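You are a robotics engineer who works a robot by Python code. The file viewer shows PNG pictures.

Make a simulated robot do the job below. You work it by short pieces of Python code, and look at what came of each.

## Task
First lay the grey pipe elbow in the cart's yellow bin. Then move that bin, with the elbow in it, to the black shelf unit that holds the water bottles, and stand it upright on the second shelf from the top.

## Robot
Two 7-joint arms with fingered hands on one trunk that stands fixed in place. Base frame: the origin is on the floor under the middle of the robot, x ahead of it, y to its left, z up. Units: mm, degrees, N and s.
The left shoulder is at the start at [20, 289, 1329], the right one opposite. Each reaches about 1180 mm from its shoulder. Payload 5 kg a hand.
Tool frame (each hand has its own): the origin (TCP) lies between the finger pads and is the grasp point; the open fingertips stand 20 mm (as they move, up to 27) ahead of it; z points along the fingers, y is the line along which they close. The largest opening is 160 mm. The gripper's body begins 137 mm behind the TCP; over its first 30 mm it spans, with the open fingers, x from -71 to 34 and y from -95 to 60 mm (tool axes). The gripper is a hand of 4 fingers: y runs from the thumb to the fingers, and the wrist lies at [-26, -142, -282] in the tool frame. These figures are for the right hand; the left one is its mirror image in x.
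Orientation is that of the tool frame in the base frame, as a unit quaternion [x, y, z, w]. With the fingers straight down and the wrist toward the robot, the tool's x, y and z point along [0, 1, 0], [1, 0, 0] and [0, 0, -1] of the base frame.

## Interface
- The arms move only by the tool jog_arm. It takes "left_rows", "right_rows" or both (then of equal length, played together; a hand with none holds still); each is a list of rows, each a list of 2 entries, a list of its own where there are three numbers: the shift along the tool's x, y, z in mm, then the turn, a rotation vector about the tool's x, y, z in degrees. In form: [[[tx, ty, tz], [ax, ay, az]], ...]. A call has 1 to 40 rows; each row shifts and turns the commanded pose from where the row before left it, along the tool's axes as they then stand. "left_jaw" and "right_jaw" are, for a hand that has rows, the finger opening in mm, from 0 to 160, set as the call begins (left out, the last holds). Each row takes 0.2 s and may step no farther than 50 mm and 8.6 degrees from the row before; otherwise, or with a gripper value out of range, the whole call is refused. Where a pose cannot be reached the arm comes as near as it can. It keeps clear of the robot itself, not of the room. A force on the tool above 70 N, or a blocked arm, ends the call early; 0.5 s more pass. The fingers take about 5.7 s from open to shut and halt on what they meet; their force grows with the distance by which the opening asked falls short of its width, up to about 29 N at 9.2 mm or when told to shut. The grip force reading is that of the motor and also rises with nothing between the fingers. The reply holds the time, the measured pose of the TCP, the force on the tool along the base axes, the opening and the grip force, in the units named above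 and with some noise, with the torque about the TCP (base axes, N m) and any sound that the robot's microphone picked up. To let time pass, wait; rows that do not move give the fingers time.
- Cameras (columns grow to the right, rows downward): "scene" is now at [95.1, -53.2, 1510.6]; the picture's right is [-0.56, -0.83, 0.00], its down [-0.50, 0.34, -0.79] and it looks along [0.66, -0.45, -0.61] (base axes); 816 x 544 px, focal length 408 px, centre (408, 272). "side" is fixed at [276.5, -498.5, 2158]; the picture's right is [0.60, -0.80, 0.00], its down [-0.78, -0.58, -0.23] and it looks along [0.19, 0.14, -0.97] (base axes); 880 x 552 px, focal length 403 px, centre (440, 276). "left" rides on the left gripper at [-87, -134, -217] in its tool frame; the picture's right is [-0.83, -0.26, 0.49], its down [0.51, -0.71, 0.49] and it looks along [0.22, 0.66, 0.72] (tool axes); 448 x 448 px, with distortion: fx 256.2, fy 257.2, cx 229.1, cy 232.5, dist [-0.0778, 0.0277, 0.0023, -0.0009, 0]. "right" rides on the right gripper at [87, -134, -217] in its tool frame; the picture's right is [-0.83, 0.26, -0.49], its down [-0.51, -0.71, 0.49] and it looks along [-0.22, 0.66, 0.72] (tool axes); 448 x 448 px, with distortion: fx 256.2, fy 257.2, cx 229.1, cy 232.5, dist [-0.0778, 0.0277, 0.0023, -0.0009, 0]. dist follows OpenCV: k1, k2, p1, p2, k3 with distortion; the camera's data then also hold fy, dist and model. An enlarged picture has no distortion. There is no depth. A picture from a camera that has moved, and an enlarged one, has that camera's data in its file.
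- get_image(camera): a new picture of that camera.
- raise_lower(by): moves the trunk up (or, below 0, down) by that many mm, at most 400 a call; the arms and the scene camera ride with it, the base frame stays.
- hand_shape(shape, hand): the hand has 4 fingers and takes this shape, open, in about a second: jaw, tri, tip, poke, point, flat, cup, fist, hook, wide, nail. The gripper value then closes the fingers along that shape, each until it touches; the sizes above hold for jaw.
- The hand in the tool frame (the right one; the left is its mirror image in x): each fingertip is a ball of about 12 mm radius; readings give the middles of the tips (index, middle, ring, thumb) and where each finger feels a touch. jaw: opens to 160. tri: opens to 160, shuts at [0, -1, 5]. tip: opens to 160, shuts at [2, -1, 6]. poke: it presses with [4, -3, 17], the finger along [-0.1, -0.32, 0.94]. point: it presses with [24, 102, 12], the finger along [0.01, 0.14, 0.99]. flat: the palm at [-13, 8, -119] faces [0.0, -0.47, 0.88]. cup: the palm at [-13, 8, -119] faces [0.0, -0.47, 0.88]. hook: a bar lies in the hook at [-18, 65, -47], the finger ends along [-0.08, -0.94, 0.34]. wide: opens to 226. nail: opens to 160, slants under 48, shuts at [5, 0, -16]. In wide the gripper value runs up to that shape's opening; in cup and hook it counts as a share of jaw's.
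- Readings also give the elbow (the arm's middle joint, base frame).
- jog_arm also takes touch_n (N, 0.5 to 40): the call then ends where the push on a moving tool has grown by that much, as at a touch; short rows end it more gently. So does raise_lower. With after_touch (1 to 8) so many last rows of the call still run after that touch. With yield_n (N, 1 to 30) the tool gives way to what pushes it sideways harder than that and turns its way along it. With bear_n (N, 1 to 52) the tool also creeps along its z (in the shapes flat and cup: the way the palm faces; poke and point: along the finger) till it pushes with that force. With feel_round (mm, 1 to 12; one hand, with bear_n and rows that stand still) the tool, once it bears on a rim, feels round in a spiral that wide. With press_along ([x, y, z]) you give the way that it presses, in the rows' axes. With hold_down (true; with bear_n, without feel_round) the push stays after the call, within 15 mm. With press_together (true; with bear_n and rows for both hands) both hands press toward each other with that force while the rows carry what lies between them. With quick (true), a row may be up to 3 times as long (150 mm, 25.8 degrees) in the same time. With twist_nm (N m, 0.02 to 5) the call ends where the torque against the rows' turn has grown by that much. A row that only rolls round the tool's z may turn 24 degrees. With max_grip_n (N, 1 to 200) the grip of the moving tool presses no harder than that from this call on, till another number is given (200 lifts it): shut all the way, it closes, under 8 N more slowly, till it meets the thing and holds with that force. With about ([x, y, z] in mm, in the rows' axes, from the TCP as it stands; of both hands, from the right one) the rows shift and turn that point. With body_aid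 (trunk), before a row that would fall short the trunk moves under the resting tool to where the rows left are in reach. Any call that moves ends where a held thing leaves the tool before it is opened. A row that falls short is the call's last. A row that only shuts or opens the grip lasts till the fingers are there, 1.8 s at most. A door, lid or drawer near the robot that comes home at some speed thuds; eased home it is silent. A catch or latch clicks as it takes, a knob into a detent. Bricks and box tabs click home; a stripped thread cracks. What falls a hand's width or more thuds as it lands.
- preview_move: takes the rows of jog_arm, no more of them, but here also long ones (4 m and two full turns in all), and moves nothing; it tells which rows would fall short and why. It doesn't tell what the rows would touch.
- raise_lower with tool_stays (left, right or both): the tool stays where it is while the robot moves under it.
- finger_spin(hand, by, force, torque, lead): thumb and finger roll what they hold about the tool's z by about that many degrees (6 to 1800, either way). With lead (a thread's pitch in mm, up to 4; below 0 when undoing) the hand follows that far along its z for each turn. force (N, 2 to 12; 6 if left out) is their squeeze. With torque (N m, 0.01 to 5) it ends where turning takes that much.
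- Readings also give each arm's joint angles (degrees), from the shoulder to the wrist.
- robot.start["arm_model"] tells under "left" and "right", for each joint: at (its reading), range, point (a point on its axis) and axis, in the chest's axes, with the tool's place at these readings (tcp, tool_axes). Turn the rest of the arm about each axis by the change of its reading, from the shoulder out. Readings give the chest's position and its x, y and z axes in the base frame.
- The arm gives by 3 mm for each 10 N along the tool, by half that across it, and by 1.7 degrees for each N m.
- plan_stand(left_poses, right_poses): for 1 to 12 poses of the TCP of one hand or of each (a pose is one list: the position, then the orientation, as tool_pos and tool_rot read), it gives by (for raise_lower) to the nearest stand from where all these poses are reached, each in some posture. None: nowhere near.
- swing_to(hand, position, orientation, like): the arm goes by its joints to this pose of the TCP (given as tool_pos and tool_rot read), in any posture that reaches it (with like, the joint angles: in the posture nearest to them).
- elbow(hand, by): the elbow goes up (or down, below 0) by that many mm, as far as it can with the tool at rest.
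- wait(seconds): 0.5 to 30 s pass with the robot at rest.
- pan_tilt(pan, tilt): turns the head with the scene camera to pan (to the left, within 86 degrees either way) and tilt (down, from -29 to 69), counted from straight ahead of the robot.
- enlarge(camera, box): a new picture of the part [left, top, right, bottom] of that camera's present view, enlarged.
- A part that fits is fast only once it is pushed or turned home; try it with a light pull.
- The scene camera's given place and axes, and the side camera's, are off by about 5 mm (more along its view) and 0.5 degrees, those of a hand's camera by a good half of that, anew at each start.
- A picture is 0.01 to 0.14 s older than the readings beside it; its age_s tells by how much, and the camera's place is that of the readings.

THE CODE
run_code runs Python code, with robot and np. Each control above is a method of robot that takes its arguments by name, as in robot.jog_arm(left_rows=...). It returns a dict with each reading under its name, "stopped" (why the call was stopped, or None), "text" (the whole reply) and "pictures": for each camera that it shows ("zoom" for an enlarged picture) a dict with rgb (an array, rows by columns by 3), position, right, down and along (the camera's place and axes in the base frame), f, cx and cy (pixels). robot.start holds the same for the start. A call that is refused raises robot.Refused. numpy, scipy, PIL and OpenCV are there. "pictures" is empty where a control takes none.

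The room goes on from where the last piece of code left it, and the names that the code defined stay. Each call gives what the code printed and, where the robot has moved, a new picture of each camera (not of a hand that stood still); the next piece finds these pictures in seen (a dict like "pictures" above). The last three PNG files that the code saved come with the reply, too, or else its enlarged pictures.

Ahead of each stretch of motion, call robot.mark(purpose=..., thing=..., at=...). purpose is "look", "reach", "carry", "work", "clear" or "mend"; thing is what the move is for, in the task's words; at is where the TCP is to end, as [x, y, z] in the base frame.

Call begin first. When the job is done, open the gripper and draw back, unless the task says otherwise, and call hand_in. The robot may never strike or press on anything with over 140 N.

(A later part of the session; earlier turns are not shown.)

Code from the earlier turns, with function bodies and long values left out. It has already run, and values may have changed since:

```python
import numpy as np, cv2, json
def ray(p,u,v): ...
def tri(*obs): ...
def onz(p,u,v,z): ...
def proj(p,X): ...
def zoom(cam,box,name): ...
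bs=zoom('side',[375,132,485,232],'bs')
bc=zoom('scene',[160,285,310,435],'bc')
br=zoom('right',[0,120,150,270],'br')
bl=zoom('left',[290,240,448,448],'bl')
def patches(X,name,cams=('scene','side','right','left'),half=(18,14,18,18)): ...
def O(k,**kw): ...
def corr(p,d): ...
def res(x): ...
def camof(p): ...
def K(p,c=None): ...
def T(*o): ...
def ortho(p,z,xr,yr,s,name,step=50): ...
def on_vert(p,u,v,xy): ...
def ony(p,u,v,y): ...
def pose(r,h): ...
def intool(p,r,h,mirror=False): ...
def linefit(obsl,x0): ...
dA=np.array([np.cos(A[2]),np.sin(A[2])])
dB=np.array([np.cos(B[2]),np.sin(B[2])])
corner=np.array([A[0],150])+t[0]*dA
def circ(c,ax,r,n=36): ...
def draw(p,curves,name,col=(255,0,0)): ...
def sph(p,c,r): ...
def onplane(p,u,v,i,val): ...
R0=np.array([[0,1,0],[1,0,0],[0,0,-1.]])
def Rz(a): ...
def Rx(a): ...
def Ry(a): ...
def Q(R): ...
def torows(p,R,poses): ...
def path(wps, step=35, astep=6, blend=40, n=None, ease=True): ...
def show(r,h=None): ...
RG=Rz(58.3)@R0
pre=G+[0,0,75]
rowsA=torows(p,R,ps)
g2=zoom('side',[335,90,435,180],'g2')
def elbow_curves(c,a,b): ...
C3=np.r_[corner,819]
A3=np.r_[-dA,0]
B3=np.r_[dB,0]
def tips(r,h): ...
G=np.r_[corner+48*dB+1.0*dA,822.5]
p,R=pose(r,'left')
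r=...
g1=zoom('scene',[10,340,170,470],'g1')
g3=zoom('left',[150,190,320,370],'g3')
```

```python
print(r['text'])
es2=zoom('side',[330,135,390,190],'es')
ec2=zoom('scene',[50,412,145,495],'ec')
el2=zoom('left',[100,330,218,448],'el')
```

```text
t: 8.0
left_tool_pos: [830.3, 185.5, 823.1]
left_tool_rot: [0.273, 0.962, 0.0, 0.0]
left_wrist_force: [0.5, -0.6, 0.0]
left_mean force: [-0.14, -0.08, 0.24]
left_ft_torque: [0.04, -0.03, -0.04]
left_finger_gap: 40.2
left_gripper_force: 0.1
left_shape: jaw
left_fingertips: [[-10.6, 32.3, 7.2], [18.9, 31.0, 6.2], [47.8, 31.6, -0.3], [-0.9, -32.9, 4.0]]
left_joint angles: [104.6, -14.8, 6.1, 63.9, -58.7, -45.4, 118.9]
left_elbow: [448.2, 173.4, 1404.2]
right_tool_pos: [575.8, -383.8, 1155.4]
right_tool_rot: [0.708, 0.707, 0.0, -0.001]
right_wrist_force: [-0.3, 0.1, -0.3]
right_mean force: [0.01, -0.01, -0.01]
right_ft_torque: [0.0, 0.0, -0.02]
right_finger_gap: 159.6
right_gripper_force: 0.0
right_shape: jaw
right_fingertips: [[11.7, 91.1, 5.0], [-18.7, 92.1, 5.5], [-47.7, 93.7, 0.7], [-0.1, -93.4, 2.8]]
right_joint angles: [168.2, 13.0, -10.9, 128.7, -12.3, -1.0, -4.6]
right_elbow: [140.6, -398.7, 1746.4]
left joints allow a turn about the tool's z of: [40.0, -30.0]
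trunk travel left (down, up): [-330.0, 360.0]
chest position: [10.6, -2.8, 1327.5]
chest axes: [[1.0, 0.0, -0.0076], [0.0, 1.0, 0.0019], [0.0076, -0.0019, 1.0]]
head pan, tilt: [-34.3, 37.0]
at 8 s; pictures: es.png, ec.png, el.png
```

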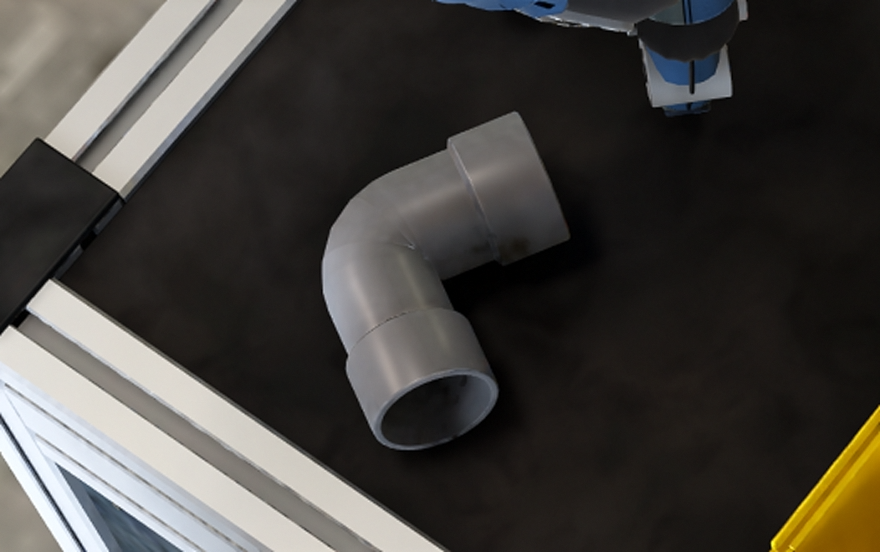

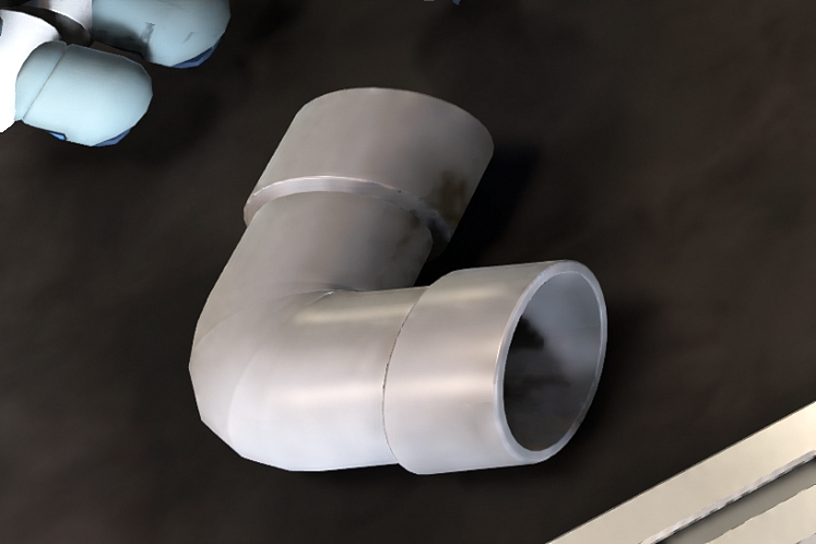

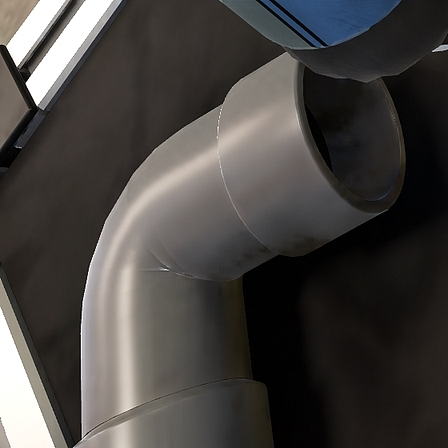

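```python
A,ea=linefit([(es2,348,376),(es2,378,437),(es2,466,320),(es2,496,380),(ec2,460,269),(ec2,560,260),(ec2,420,474),(ec2,530,463)],(660,150,819,np.radians(58)))
B,eb=linefit([(es2,450,137),(es2,516,112),(es2,504,265),(es2,569,238),(ec2,246,205),(ec2,298,112),(ec2,490,160),(ec2,452,238)],(750,170,819,np.radians(-32)))
print(A,np.degrees(A[2]),ea);print(B,np.degrees(B[2]),eb)
old=corner.copy()
dA=np.array([np.cos(A[2]),np.sin(A[2])]);dB=np.array([np.cos(B[2]),np.sin(B[2])])
t=np.linalg.solve(np.c_[dA,-dB],np.array([B[0],170])-[A[0],150]);corner=np.array([A[0],150])+t[0]*dA;print('corner',corner,corner-old)
C3=np.r_[corner,819];A3=np.r_[-dA,0];B3=np.r_[dB,0]
draw(K(ec2,'scene'),elbow_curves(C3,A3,B3),'m1')
gt=intool(K(g1,'scene'),r,'left')
print('ring PIP/DIP',onplane(gt,19,327,0,66),onplane(gt,121,374,0,64))
print('idx PIP/DIP',onplane(gt,156,194,0,3),onplane(gt,226,250,0,3))
print('thumb MCP/IP',onplane(gt,374,181,0,16),onplane(gt,405,252,0,16))
```

```text
[660.28076202 819.10314285   1.0949855   23.72912889] 62.73804755015589 [-0.  -0.4 -0.4 -0.   0.4 -0.1 -0.   0.4]
[ 7.51098300e+02  8.21070043e+02 -4.93707009e-01  2.37808606e+01] -28.287327914151888 [ 0.2 -0.3 -0.  -0.2 -0.   0.2 -0.   0.2]
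corner [688.06627413 203.92126882] [-101.89786425   -5.88432846]
ring PIP/DIP [ 66.   63.8 -60.7] [ 64.   46.  -21.9]
idx PIP/DIP [  3.   49.9 -62.4] [  3.   40.9 -21.4]
thumb MCP/IP [ 16.  -57.2 -82.5] [ 16.  -48.4 -32.9]
at 8 s; pictures: m1.png
```

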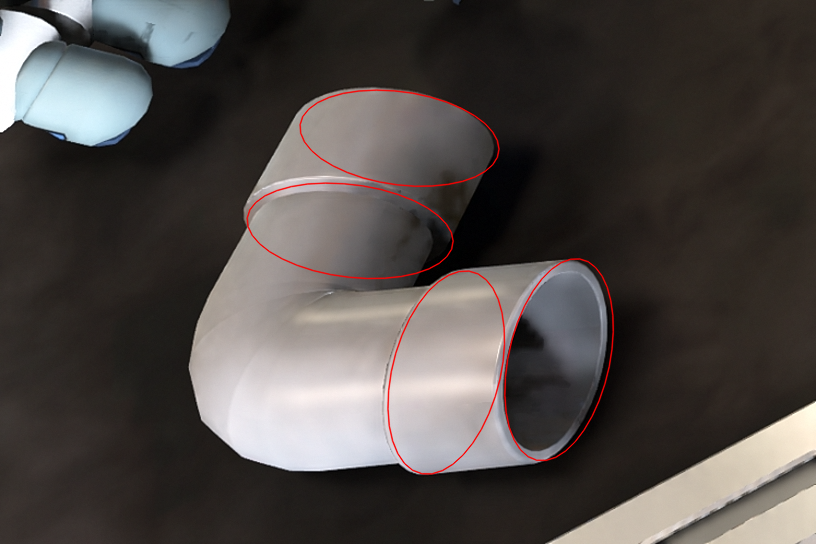

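```python
yawE=62.2;dA=np.array([np.cos(np.radians(yawE)),np.sin(np.radians(yawE))]);dB=np.array([dA[1],-dA[0]])
corner=np.array([688.8,205.2])
C3=np.r_[corner,819];A3=np.r_[-dA,0];B3=np.r_[dB,0]
G=np.r_[corner+49*dB+0.7*dA,822.5];RG=Rz(yawE)@R0
p,R=pose(r,'left')
ps=path([(p,R),(p+[-8,0,75],R),(G+[0,0,82],RG),(G,RG)],step=22,blend=28)
print(np.array([x[0] for x in ps]).round())
rows=torows(p,R,ps)
pv=robot.preview_move(left_rows=rows);print(pv['text'])
if 'every row is in reach' in pv['text']:
    robot.mark(purpose='mend',thing='grey pipe elbow',at=G.tolist())
    r=robot.jog_arm(left_rows=rows,left_jaw=78);show(r,'left')
    g1=K(robot.enlarge(camera='scene',box=[10,380,170,510])['pictures']['zoom'],'scene')
    g3=K(robot.enlarge(camera='left',box=[150,200,320,400])['pictures']['zoom'],'left')
    for p_,n in((g1,'m1'),(g3,'m3')): draw(p_,elbow_curves(C3,A3,B3),n)
```

```text
[[830. 185. 830.]
 [828. 185. 844.]
 [826. 185. 864.]
 [822. 185. 883.]
 [812. 185. 895.]
 [795. 185. 900.]
 [774. 184. 902.]
 [754. 184. 903.]
 [740. 183. 897.]
 [733. 183. 884.]
 [732. 183. 864.]
 [732. 183. 843.]
 [732. 183. 829.]
 [732. 183. 822.]]
every row is in reach
left fingertips at the last pose, as now bent (base frame): [[758.0, 205.0, 816.0], [732.0, 218.0, 816.0], [707.0, 232.0, 821.0], [719.0, 152.0, 818.0]]
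stopped None
t 11.3
left_tool_pos [734.1, 180.3, 819.6]
left_tool_rot [0.241, 0.971, -0.001, -0.001]
left_wrist_force [0.0, 0.1, 0.4]
left_ft_torque [-0.01, 0.0, 0.0]
left_finger_gap 76.6
left_gripper_force 0.2
left_shape jaw
left_fingertips [[-10.2, 51.3, 6.3], [18.9, 50.7, 5.2], [48.7, 52.1, 0.2], [0.4, -52.7, 3.8]]
left_joint angles [111.1, -12.9, 13.6, 83.0, -72.2, -47.0, 139.6]
left_elbow [436.6, 181.9, 1453.5]
left joints allow a turn about the tool's z of [190.0, -70.0]
trunk travel left (down, up) [-330.0, 360.0]
chest position [8.9, -2.8, 1327.5]
chest axes [[1.0, 0.0, -0.0073], [0.0, 1.0, 0.002], [0.0073, -0.002, 1.0]]
head pan, tilt [-34.3, 37.0]
at 11 s; pictures: scene, left, side, m1.png, m3.png
```

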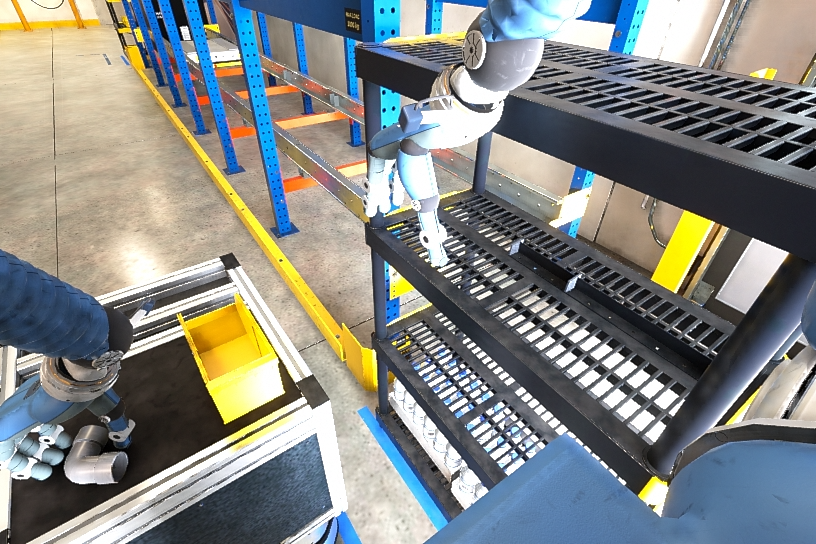

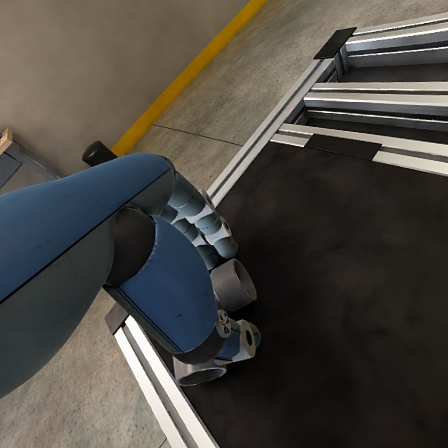

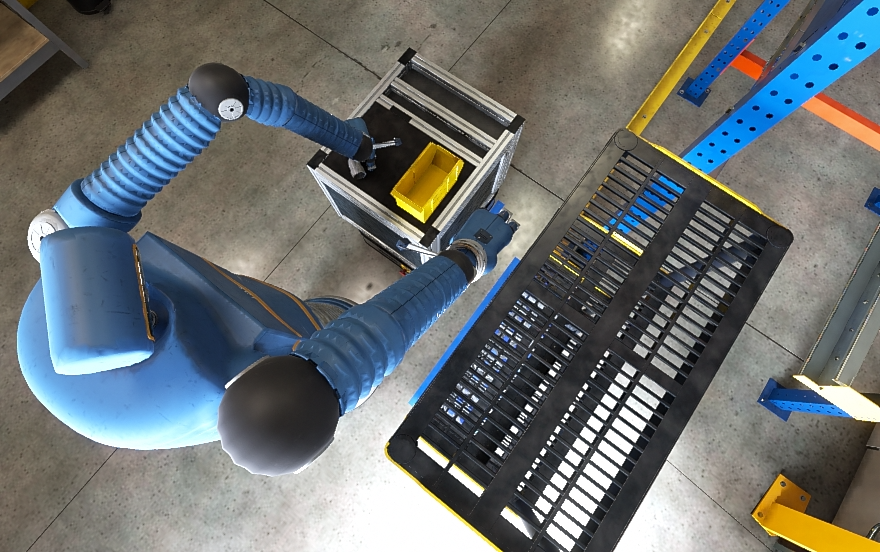

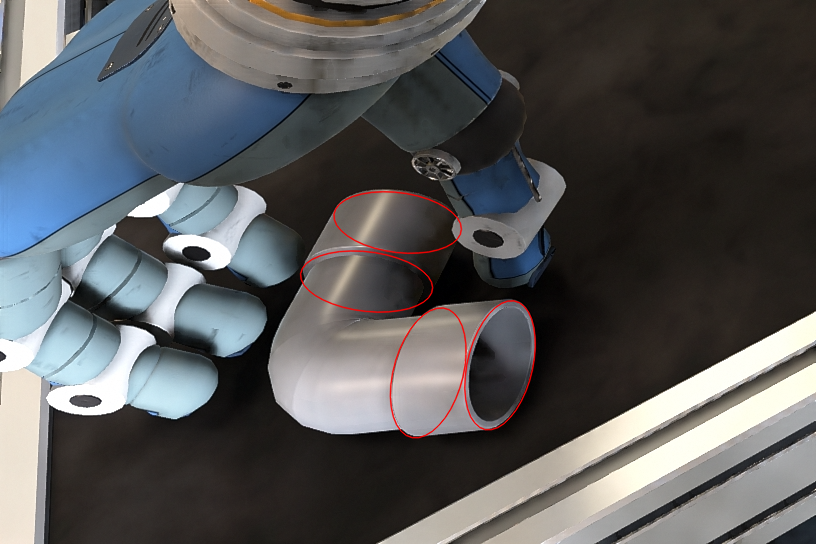

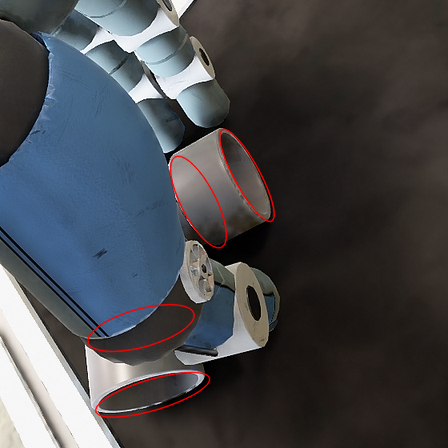

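```python
p,R=pose(r,'left')
robot.mark(purpose='reach',thing='grey pipe elbow',at=G.tolist())
ZR=[[0,0,0],[0,0,0]]
r=robot.jog_arm(left_rows=torows(p,R,[(G,R)])+[ZR]*7,left_jaw=36,max_grip_n=12);show(r,'left')
g1=K(robot.enlarge(camera='scene',box=[10,380,170,510])['pictures']['zoom'],'scene')
g3=K(robot.enlarge(camera='left',box=[150,200,320,400])['pictures']['zoom'],'left')
for p_,n in((g1,'m1'),(g3,'m3')): draw(p_,elbow_curves(C3,A3,B3),n)
```

```text
stopped None
t 12.9
left_tool_pos [732.2, 185.2, 823.3]
left_tool_rot [0.241, 0.971, -0.001, 0.0]
left_wrist_force [-0.1, 0.5, 0.1]
left_mean force [-0.26, -0.04, 0.24]
left_ft_torque [0.0, 0.01, -0.04]
left_finger_gap 42.0
left_gripper_force 12.0
left_shape jaw
left_fingertips [[-10.5, 32.6, 6.0], [19.2, 30.2, 6.3], [47.3, 27.1, 0.3], [-0.5, -35.8, 3.6]]
left_touch [[-10.6, 22.2, 5.8], [19.9, 19.7, 3.3], [44.1, 17.1, 3.7], [0.1, -23.3, 4.2]]
left_joint angles [111.6, -12.8, 13.3, 83.8, -72.4, -46.6, 139.9]
left_elbow [436.2, 182.3, 1456.0]
left joints allow a turn about the tool's z of [200.0, -80.0]
trunk travel left (down, up) [-330.0, 360.0]
chest position [8.9, -2.7, 1327.5]
chest axes [[1.0, 0.0, -0.0072], [0.0, 1.0, 0.0019], [0.0072, -0.0019, 1.0]]
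head pan, tilt [-34.3, 37.0]
at 13 s; pictures: scene, left, side, m1.png, m3.png
```

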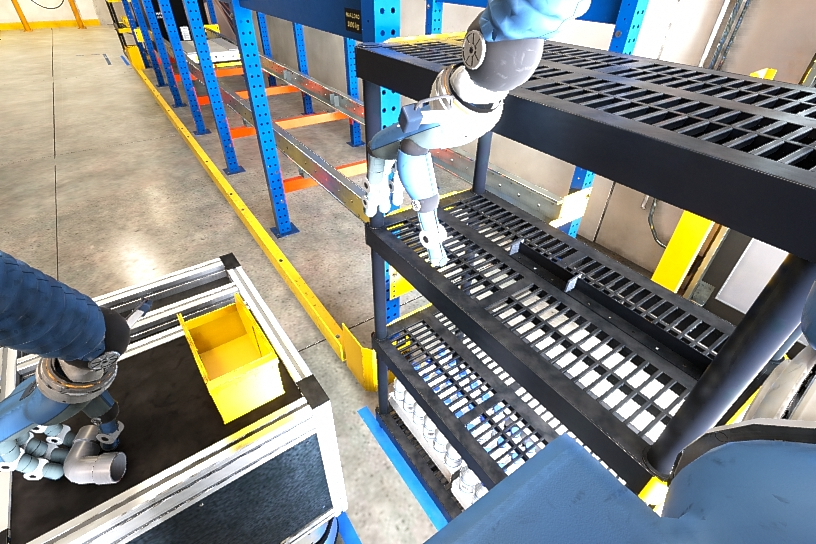

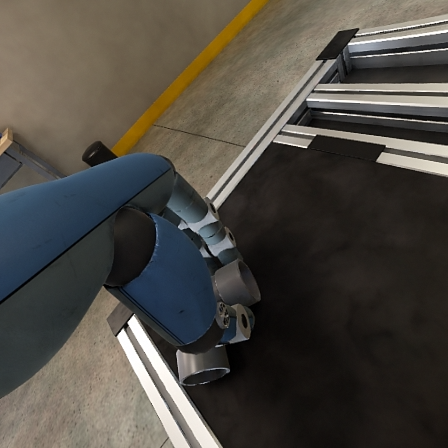

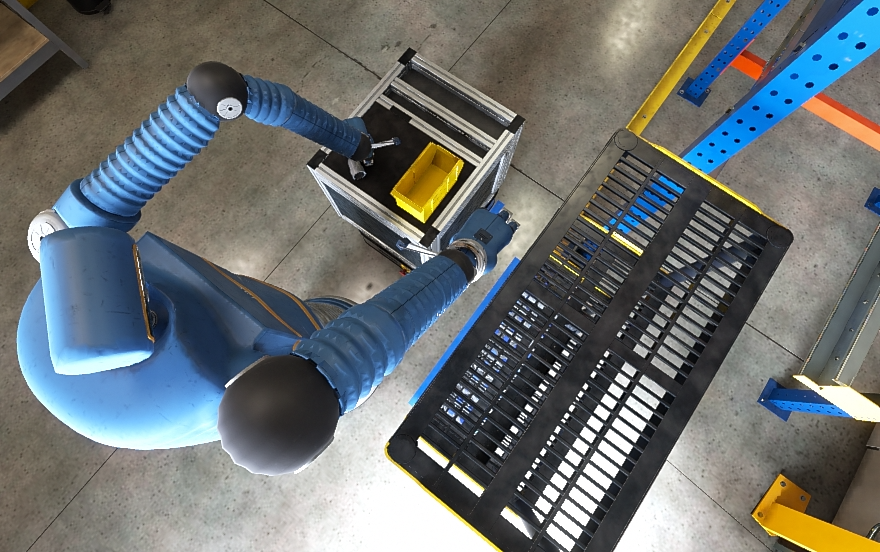

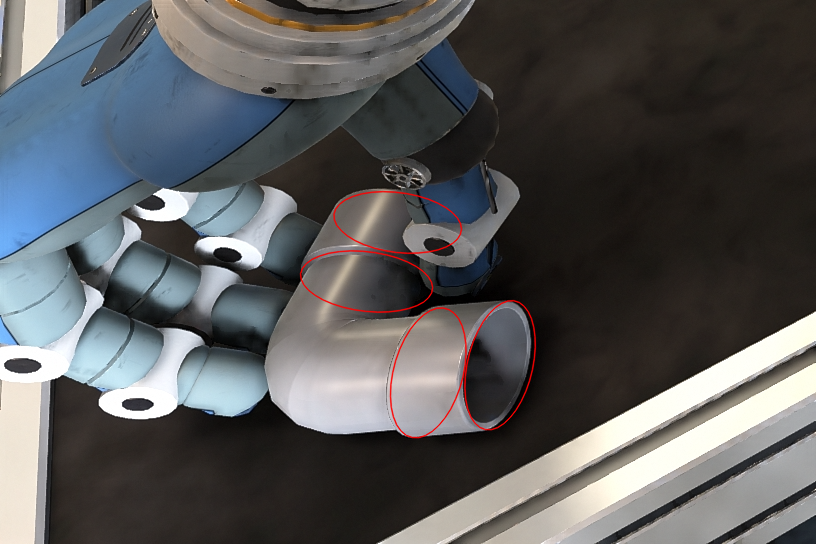

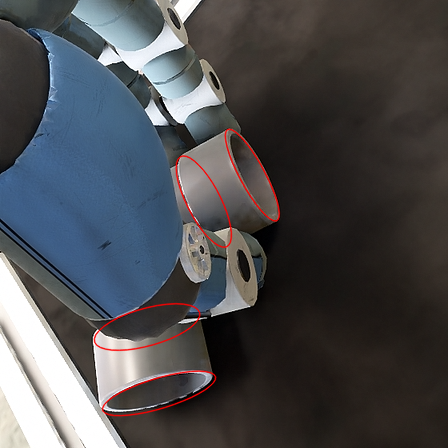

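```python
print('floor far right',T((bc,454,179),(bl,333,109)))
print('left rib top',T((bs,349,206),(br,133,144),(bc,272,235)))
print('left rib bottom',T((bs,358,287),(br,141,240)))
print('right rib',ony(K(bc),472,152,-141))
print('left wall inner top far',T((bs,451,61),(br,234,54),(bc,210,103)))
print('right wall inner top far',T((bc,406,30),(bl,333,53),(br,369,134)))
print('right wall outer top far',T((bc,416,26),(bl,341,52),(br,376,137)))
print('front right',T((bl,306,52),(bc,408,66)))
p,R=pose(r,'left')
eT=[R.T@(C3+[0,1,0]-p),R.T@A3,R.T@B3];print(eT)
b1=zoom('right',[0,175,85,262],'b1')
b2=zoom('side',[385,165,455,225],'b2')
b3=zoom('scene',[170,290,280,380],'b3')
```

```text
floor far right (array([ 864.8, -135.2,  797.9]), [1.0, 1.0])
left rib top (array([758.9, -30.6, 909.1]), [0.3, 0.3, 0.4])
left rib bottom (array([760.4, -28.6, 794.2]), [0.1, 0.1])
right rib [ 783.  -141.   888.6]
left wall inner top far (array([870.1, -25.3, 920.3]), [0.4, 0.2, 0.3])
right wall inner top far (array([ 875.1, -136.3,  918.3]), [0.8, 0.5, 0.9])
right wall outer top far (array([ 873.2, -142. ,  920.2]), [1.0, 1.1, 0.3])
front right (array([ 903.4, -134. ,  869. ]), [0.8, 0.8])
[array([48.18468753, -1.72227554,  4.28014652]), array([-0.00136139, -0.99999719,  0.00194086]), array([-9.99998957e-01,  1.36232224e-03,  4.78912789e-04])]
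at 13 s; pictures: b1.png, b2.png, b3.png
```

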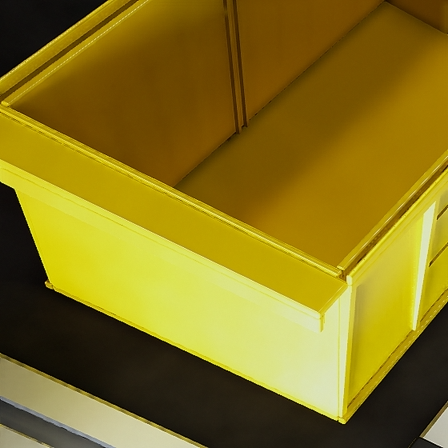

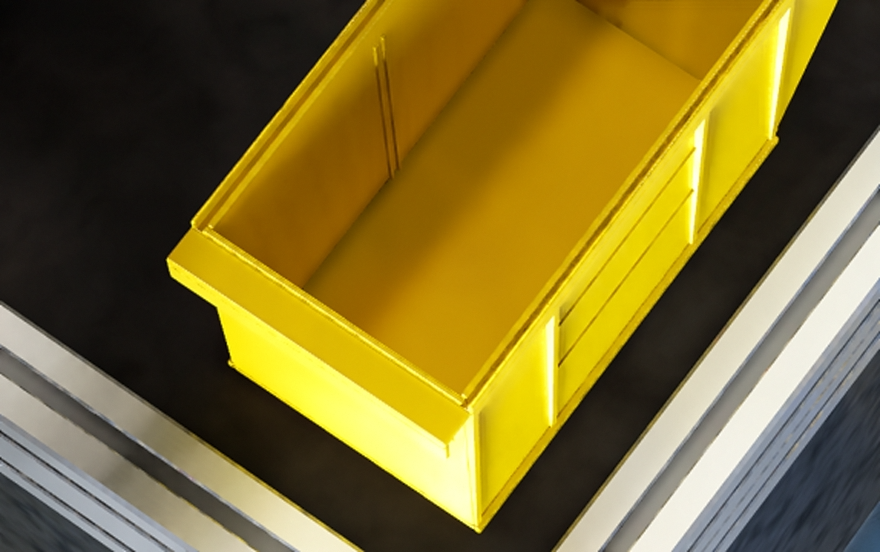

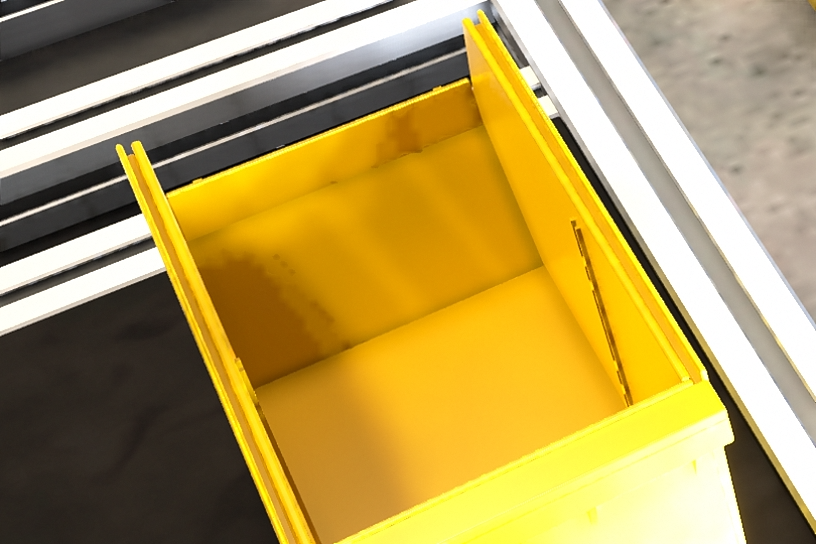

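```python
RP=Rz(2.9)@R0
PL=np.array([770,-105,826.5])
p,R=pose(r,'left')
ps=path([(p,R),(p+[2,-4,70],R),((742,120,995),Rz(45)@R0),((770,-105,1000),RP),((770,-105,972),RP)],step=30,astep=6,blend=40)
print(np.array([x[0] for x in ps]).round().tolist())
rows=torows(p,R,ps)
pv=robot.preview_move(left_rows=rows);print(pv['text'])
if 'every row is in reach' in pv['text']:
    robot.mark(purpose='carry',thing='grey pipe elbow',at=PL.tolist())
    r=robot.jog_arm(left_rows=rows+[ZR]*2);show(r,'left')
    g1=zoom('scene',[130,200,330,400],'g1')
    g2=zoom('side',[375,125,485,235],'g2')
    g3=zoom('left',[120,200,350,448],'g3')
```

```text
[[732.0, 185.0, 833.0], [733.0, 184.0, 853.0], [734.0, 179.0, 882.0], [736.0, 170.0, 909.0], [737.0, 156.0, 935.0], [739.0, 141.0, 960.0], [742.0, 123.0, 981.0], [744.0, 101.0, 993.0], [748.0, 73.0, 996.0], [752.0, 43.0, 997.0], [755.0, 14.0, 997.0], [759.0, -15.0, 998.0], [762.0, -45.0, 999.0], [766.0, -74.0, 999.0], [769.0, -94.0, 990.0], [770.0, -102.0, 979.0], [770.0, -105.0, 972.0]]
every row is in reach
left fingertips at the last pose, as now bent (base frame): [[803.0, -115.0, 968.0], [800.0, -85.0, 968.0], [795.0, -56.0, 973.0], [735.0, -108.0, 970.0]]
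stopped None
t 16.8
left_tool_pos [770.8, -106.0, 972.7]
left_tool_rot [0.689, 0.725, 0.001, -0.003]
left_wrist_force [-0.3, -0.7, -1.0]
left_mean force [-0.03, -0.54, -1.32]
left_ft_torque [-0.05, 0.0, 0.01]
left_finger_gap 42.0
left_gripper_force 11.9
left_shape jaw
left_fingertips [[-10.5, 32.6, 6.0], [19.2, 30.2, 6.3], [47.3, 27.1, 0.3], [-0.5, -35.8, 3.6]]
left_touch [[-10.8, 22.4, 5.9], [20.2, 20.4, 3.3], [44.8, 16.8, 4.1], [-0.2, -25.5, 4.1]]
left_joint angles [119.8, -14.0, 34.5, 78.8, -86.6, -37.9, 97.2]
left_elbow [404.5, 161.3, 1517.4]
left joints allow a turn about the tool's z of [40.0, -60.0]
trunk travel left (down, up) [-330.0, 360.0]
chest position [9.8, -4.2, 1327.4]
chest axes [[1.0, 0.0, -0.0073], [0.0, 1.0, 0.0029], [0.0073, -0.0029, 1.0]]
head pan, tilt [-34.3, 37.0]
at 17 s; pictures: scene, left, side, g1.png, g2.png, g3.png
```

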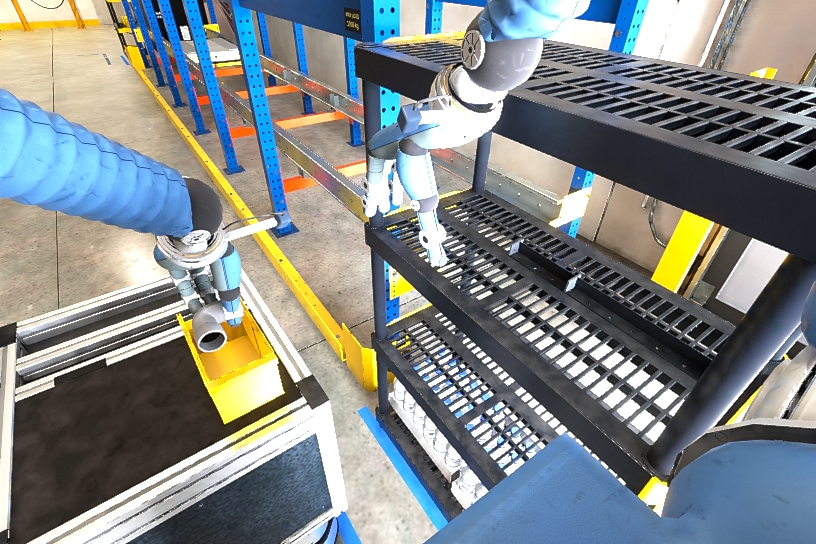

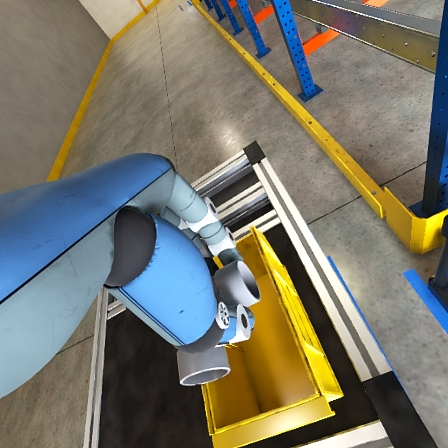

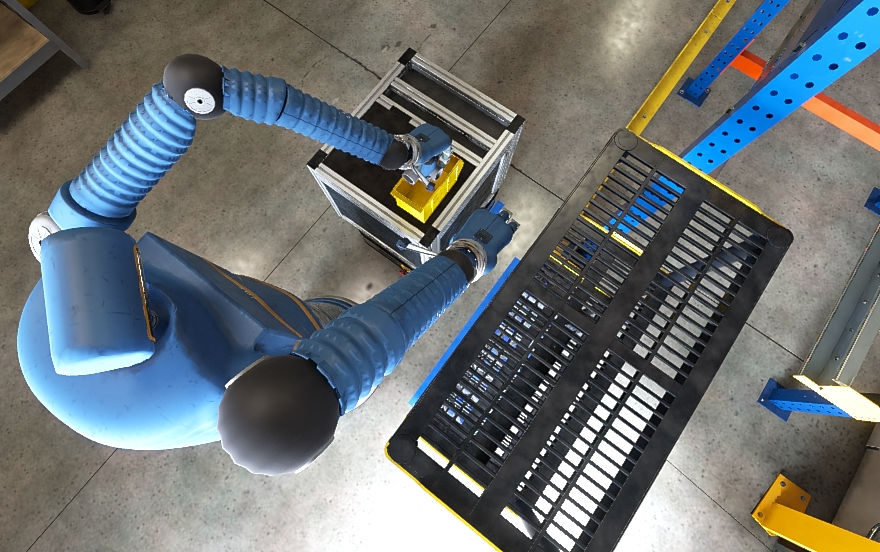

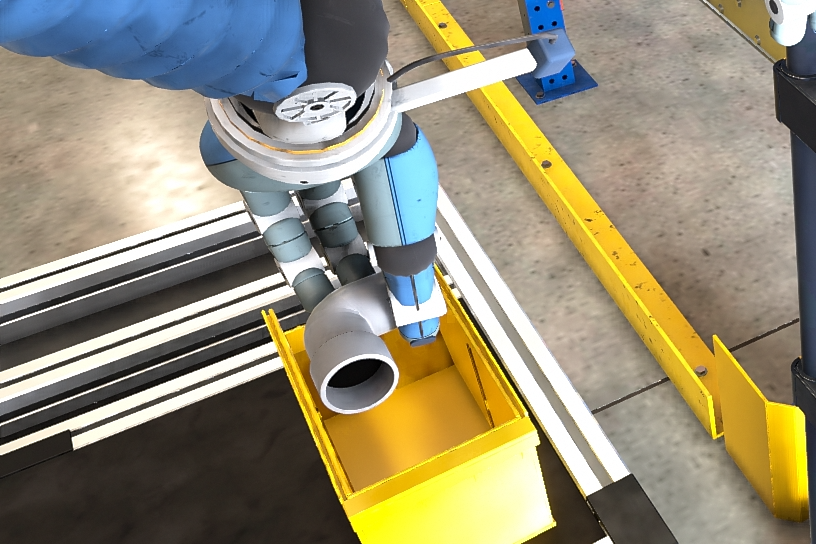

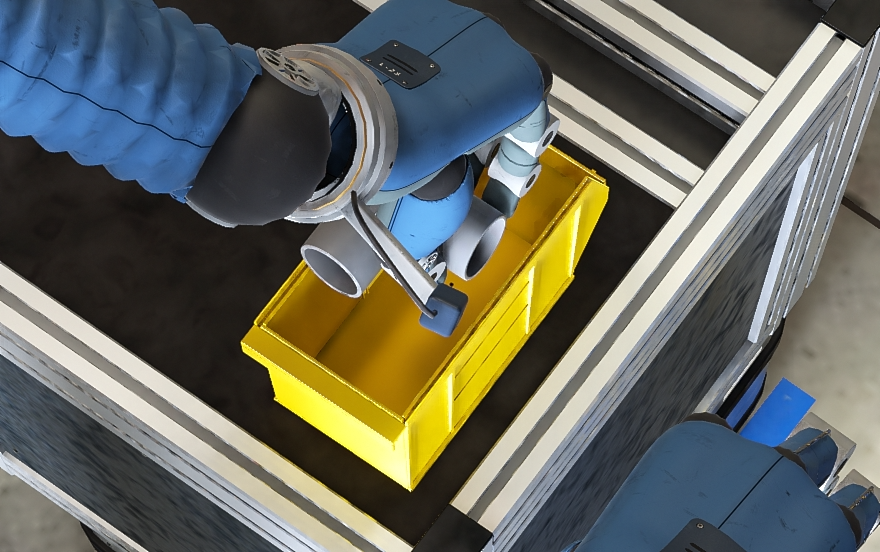

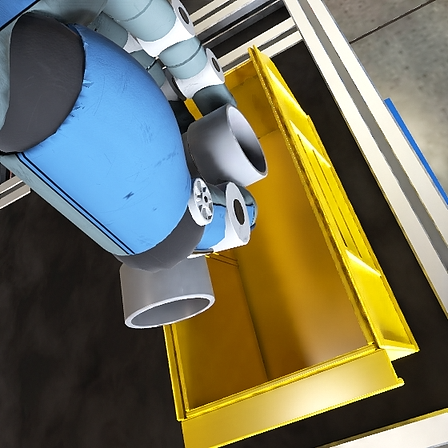

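```python
BO=np.array([761,-84.1,795.]);BR=Rz(1.72)
def inbin(X): return ((np.array(X)-BO)@BR).round(1)
def binwire(o=None,Rb=None):
    o=BO if o is None else o;Rb=BR if Rb is None else Rb
    L=[[(-103,s*62,125),(111,s*62,125)] for s in(1,-1)]+[[(-100,s*54.5,125),(112,s*54.5,125)] for s in(1,-1)]
    L+=[[(-103,60,0),(-103,-60,0),(104,-60,0),(104,60,0),(-103,60,0)],[(-100,54.5,125),(-100,-54.5,125)]]
    return [o+np.array(l,float)@Rb.T for l in L]
p,R=pose(r,'left')
k1,k2,k3=K(g1,'scene'),K(g2,'side'),K(g3,'left')
cs=elbow_curves(p+R@eT[0],R@eT[1],R@eT[2])+binwire()
draw(k1,cs,'m1');draw(k3,cs,'m3')
t1=intool(k1,r,'left')
for n,uv,y in [('ring PIP outer',(248,215),60),('ring DIP outer',(280,270),42),('ring prox',(243,195),58),('thumb MCP',(437,245),-58),('thenar',(438,185),-55),('thumb IP',(446,310),-52),('socket A',(311,372),-55)]:
    x=onplane(t1,*uv,1,y);print(n,x,inbin(p+R@x))
for n,u2,u3 in [('idx PIP',(550,138),(184,15)),('idx DIP',(531,182),(215,64)),('B end',(486,247),(247,142))]:
    X,e=tri((k2,*u2),(k3,*u3));print(n,(R.T@(X-p)).round(1),inbin(X),e)
X,e=tri((k1,358,384),(k2,332,271),(k3,170,311));print('A end',(R.T@(X-p)).round(1),inbin(X),e)
```

```text
ring PIP outer [ 66.4  60.  -62. ] [ 67.9  45.1 239.9]
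ring DIP outer [ 62.1  42.  -22.9] [ 49.9  40.6 200.8]
ring prox [ 64.6  58.  -79.5] [ 66.   43.2 257.4]
thumb MCP [-22.7 -58.  -70.2] [-48.2 -46.5 247.9]
thenar [ -34.2  -55.  -111.9] [-44.8 -58.2 289.5]
thumb IP [-17.3 -52.  -11.2] [-42.5 -40.6 188.9]
socket A [ 71.9 -55.   -9. ] [-47.3  48.5 187.3]
idx PIP [-28.6  61.6 -47.7] [ 71.4 -49.8 225.1] [0.6, 0.6]
idx DIP [-25.5  47.  -12.1] [ 56.7 -46.7 189.5] [0.6, 0.6]
B end [-15.1  11.6  30.3] [ 21.  -36.8 147.3] [0.8, 0.8]
A end [ 49.5 -69.4   4.3] [-61.3  25.9 173.9] [0.9, 0.9, 0.7]
at 17 s; pictures: m1.png, m3.png
```

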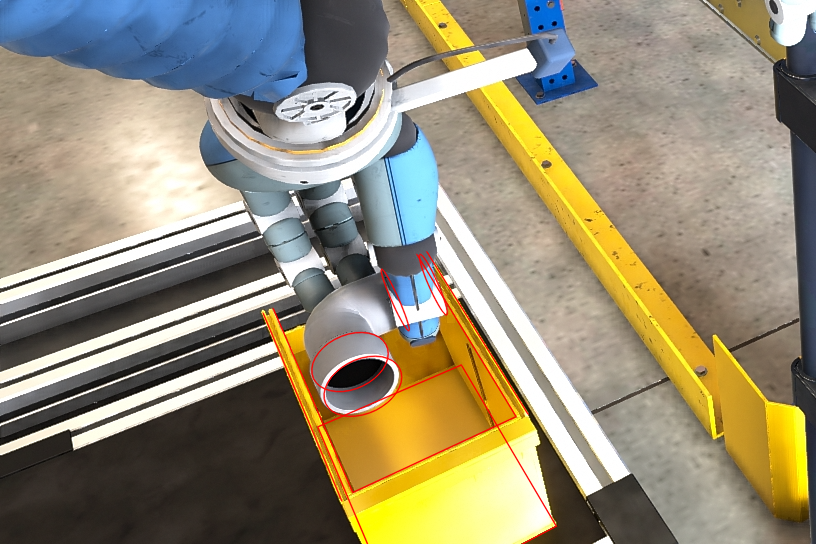

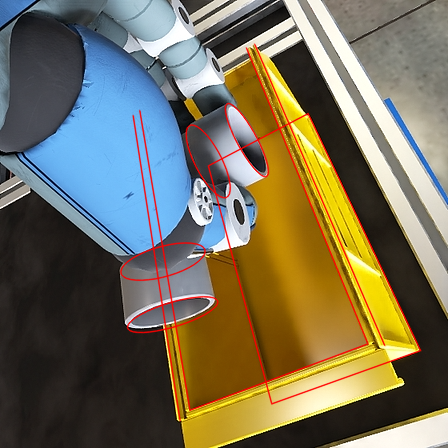

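```python
p,R=pose(r,'left')
PL=np.array([770,-104.3,826.5])
robot.mark(purpose='carry',thing='grey pipe elbow',at=PL.tolist())
r=robot.jog_arm(left_rows=torows(p,R,path([(p,R),((770.3,-105.3,885),RP)],step=15)));show(r,'left')
p,R=pose(r,'left')
if r['stopped'] is None and np.linalg.norm(r['left_wrist_force'])<4:
    r=robot.jog_arm(left_rows=torows(p,R,path([(p,R),((770,-104.6,870),RP),(PL-[0,0,4],RP)],step=5,blend=5,ease=False)),touch_n=2);show(r,'left')
g1=zoom('scene',[150,250,330,430],'g1')
g2=zoom('side',[375,125,485,235],'g2')
g3=zoom('left',[120,200,350,448],'g3')
```

```text
stopped None
t 18.9
left_tool_pos [770.8, -106.4, 886.3]
left_tool_rot [0.688, 0.726, -0.001, 0.003]
left_wrist_force [0.0, 0.0, 0.3]
left_ft_torque [0.0, 0.0, 0.01]
left_finger_gap 42.0
left_gripper_force 11.5
left_shape jaw
left_fingertips [[-10.5, 32.6, 6.0], [19.2, 30.2, 6.3], [47.3, 27.1, 0.3], [-0.5, -35.8, 3.6]]
left_touch [[-10.6, 21.8, 6.3], [20.4, 20.0, 3.0], [45.3, 17.0, 2.3], [-0.2, -25.6, 3.7]]
left_joint angles [109.5, -12.5, 36.1, 76.0, -100.2, -40.1, 104.9]
left_elbow [437.3, 172.9, 1449.5]
left joints allow a turn about the tool's z of [30.0, -60.0]
trunk travel left (down, up) [-330.0, 360.0]
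chest position [9.8, -4.2, 1327.6]
chest axes [[1.0, 0.0, -0.0073], [0.0, 1.0, 0.0029], [0.0073, -0.0029, 1.0]]
head pan, tilt [-34.3, 37.0]
stopped stopped in row 13 (left hand): the force on the tool changed by as much as was asked; the commanded pose now lies on the row's line, as far along as the tool got
t 22.3
left_tool_pos [771.7, -104.0, 826.3]
left_tool_rot [0.688, 0.726, 0.001, 0.0]
left_wrist_force [-0.2, 0.3, -0.3]
left_ft_torque [-0.04, 0.02, -0.01]
left_finger_gap 42.0
left_gripper_force 12.0
left_shape jaw
left_fingertips [[-10.5, 32.6, 6.0], [19.2, 30.2, 6.3], [47.3, 27.1, 0.3], [-0.5, -35.8, 3.6]]
left_touch [[-11.1, 21.2, 5.3], [20.6, 20.4, 2.3], [44.4, 16.7, 3.4], [-0.5, -25.6, 4.3]]
left_joint angles [103.2, -13.9, 33.9, 72.0, -104.9, -39.5, 107.9]
left_elbow [446.5, 163.1, 1397.6]
left joints allow a turn about the tool's z of [30.0, -50.0]
trunk travel left (down, up) [-330.0, 360.0]
chest position [9.9, -3.7, 1327.9]
chest axes [[1.0, 0.0, -0.0074], [0.0, 1.0, 0.0029], [0.0074, -0.0029, 1.0]]
head pan, tilt [-34.3, 37.0]
stopped in row 13 (left hand) the force on the tool changed by as much as was asked; the commanded pose now lies on the row's line, as far along as the tool got
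at 22 s; pictures: scene, left, side, g1.png, g2.png, g3.png
```

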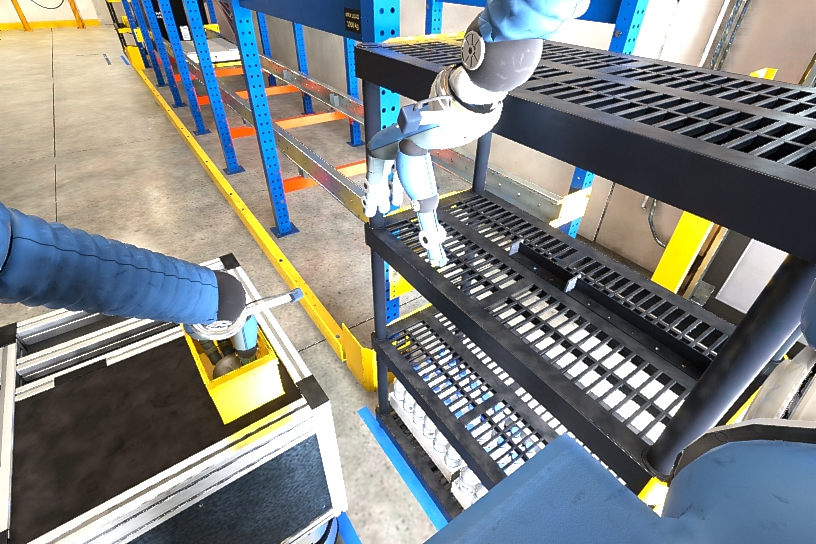

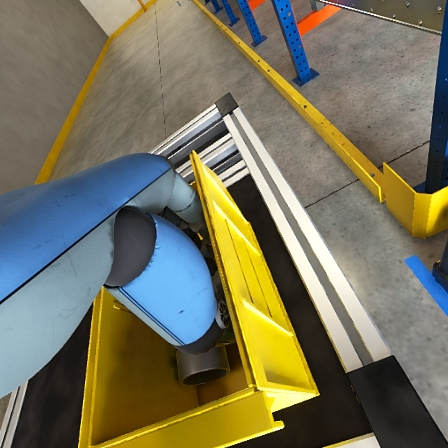

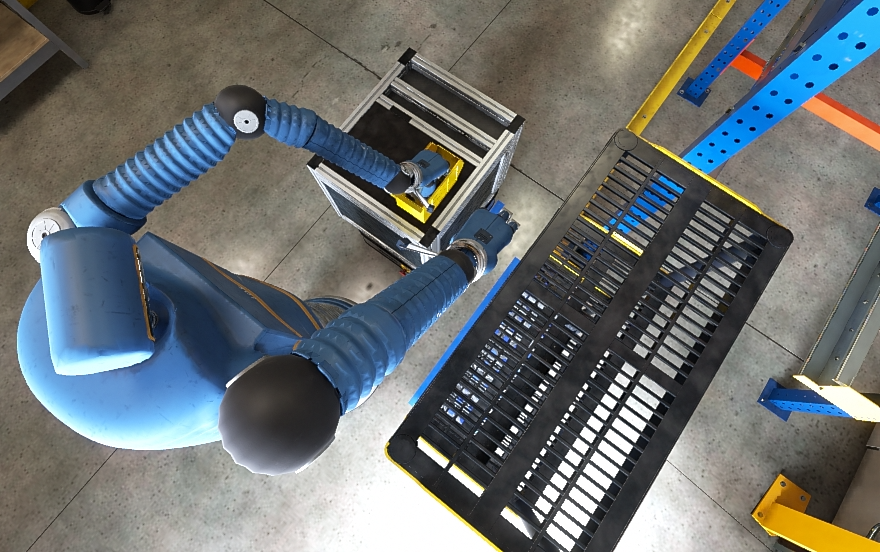

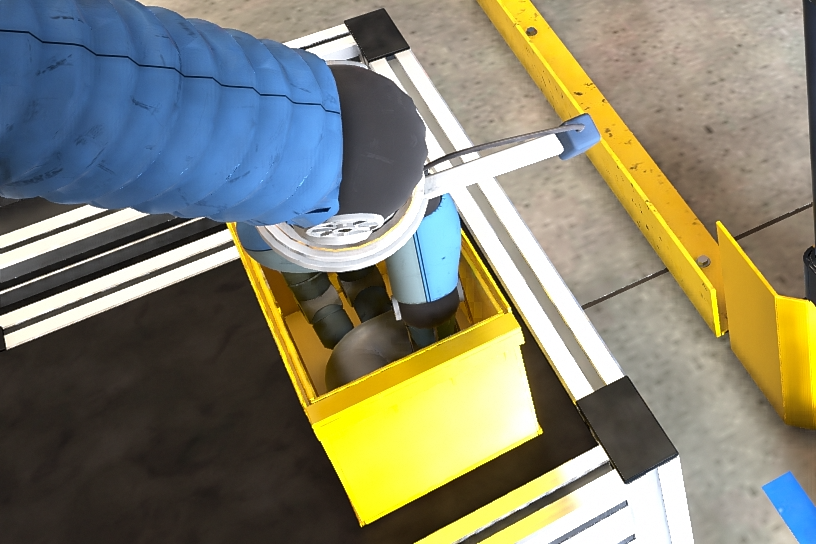

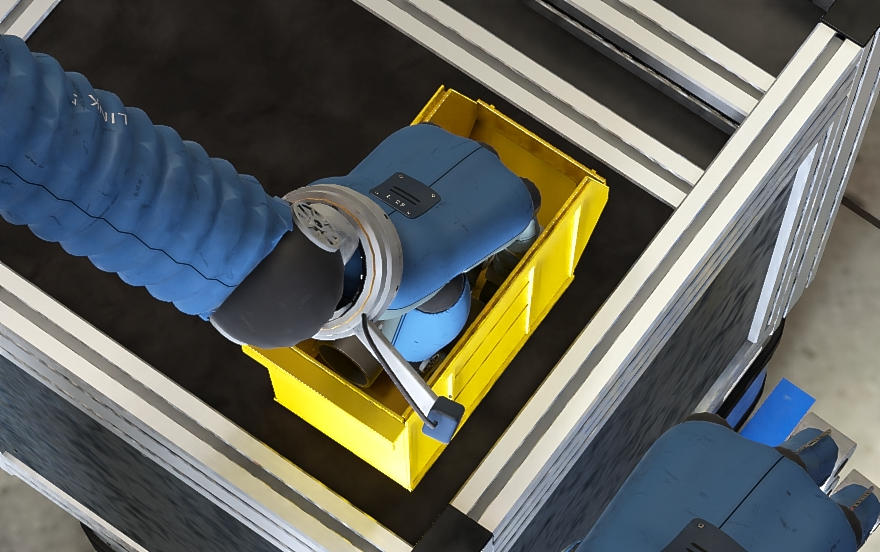

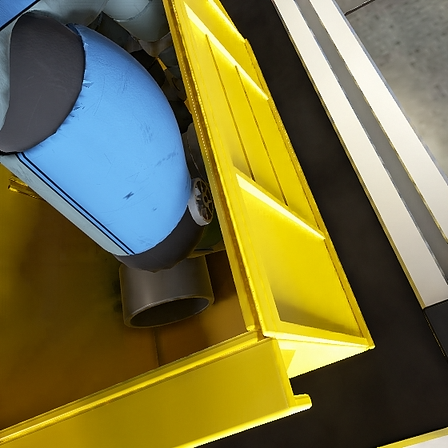

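```python
p,R=pose(r,'left')
park=np.array([770,300,1110.])
ps=path([(p,R),(p+[0,0,200],R),(park,R)],step=32,blend=60)
print(np.array([x[0] for x in ps]).round().tolist())
rows=[ZR]*4+torows(p,R,[(p+[0,0,4],R)]+ps)
pv=robot.preview_move(left_rows=rows);print(pv['text'])
if 'every row is in reach' in pv['text']:
    robot.mark(purpose='clear',thing='grey pipe elbow',at=park.tolist())
    r=robot.jog_arm(left_rows=rows,left_jaw=62);show(r)
    k1=K(robot.enlarge(camera='scene',box=[160,285,310,435])['pictures']['zoom'],'scene')
    k2=K(robot.enlarge(camera='side',box=[375,132,485,232])['pictures']['zoom'],'side')
    k3=K(robot.enlarge(camera='right',box=[0,120,150,270])['pictures']['zoom'],'right')
    for p_,n in((k1,'m1'),(k2,'m2'),(k3,'m3')): draw(p_,binwire(),n)
```

```text
[[772.0, -104.0, 837.0], [772.0, -104.0, 857.0], [772.0, -104.0, 888.0], [772.0, -104.0, 918.0], [772.0, -104.0, 949.0], [772.0, -103.0, 979.0], [772.0, -96.0, 1004.0], [772.0, -81.0, 1022.0], [772.0, -59.0, 1035.0], [771.0, -30.0, 1042.0], [771.0, 0.0, 1048.0], [771.0, 30.0, 1054.0], [771.0, 60.0, 1060.0], [771.0, 90.0, 1067.0], [771.0, 120.0, 1073.0], [771.0, 150.0, 1079.0], [771.0, 180.0, 1085.0], [770.0, 210.0, 1091.0], [770.0, 240.0, 1098.0], [770.0, 270.0, 1104.0], [770.0, 290.0, 1108.0], [770.0, 300.0, 1110.0]]
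every row is in reach
left fingertips at the last pose, as now bent (base frame): [[802.0, 292.0, 1102.0], [798.0, 322.0, 1102.0], [794.0, 351.0, 1107.0], [733.0, 300.0, 1104.0]]
stopped None
t 29.1
left_tool_pos [771.1, 305.0, 1109.9]
left_tool_rot [0.688, 0.725, 0.0, 0.002]
left_wrist_force [-0.8, -0.1, -0.6]
left_ft_torque [0.0, 0.02, 0.04]
left_finger_gap 63.8
left_gripper_force 0.1
left_shape jaw
left_fingertips [[-11.3, 43.5, 6.0], [18.6, 42.6, 7.2], [48.5, 43.9, -0.1], [0.4, -45.1, 3.9]]
left_joint angles [137.3, 32.2, 28.5, 100.8, -92.9, -34.9, 68.2]
left_elbow [304.0, 512.0, 1592.6]
right_tool_pos [576.4, -382.9, 1156.4]
right_tool_rot [0.708, 0.707, -0.001, 0.0]
right_wrist_force [-0.3, -1.1, -0.2]
right_ft_torque [0.0, -0.03, 0.0]
right_finger_gap 159.6
right_gripper_force 0.0
right_shape jaw
right_fingertips [[11.7, 91.1, 5.0], [-18.7, 92.1, 5.5], [-47.7, 93.7, 0.7], [-0.1, -93.4, 2.8]]
right_joint angles [168.0, 13.2, -10.9, 128.5, -12.3, -1.0, -4.7]
right_elbow [141.5, -398.8, 1747.9]
left joints allow a turn about the tool's z of [120.0, -140.0]
trunk travel left (down, up) [-330.0, 360.0]
chest position [8.7, 0.4, 1326.9]
chest axes [[1.0, 0.0, -0.0069], [0.0, 1.0, -0.0001], [0.0069, 0.0001, 1.0]]
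head pan, tilt [-34.3, 37.0]
at 29 s; pictures: scene, left, side, m1.png, m2.png, m3.png
```

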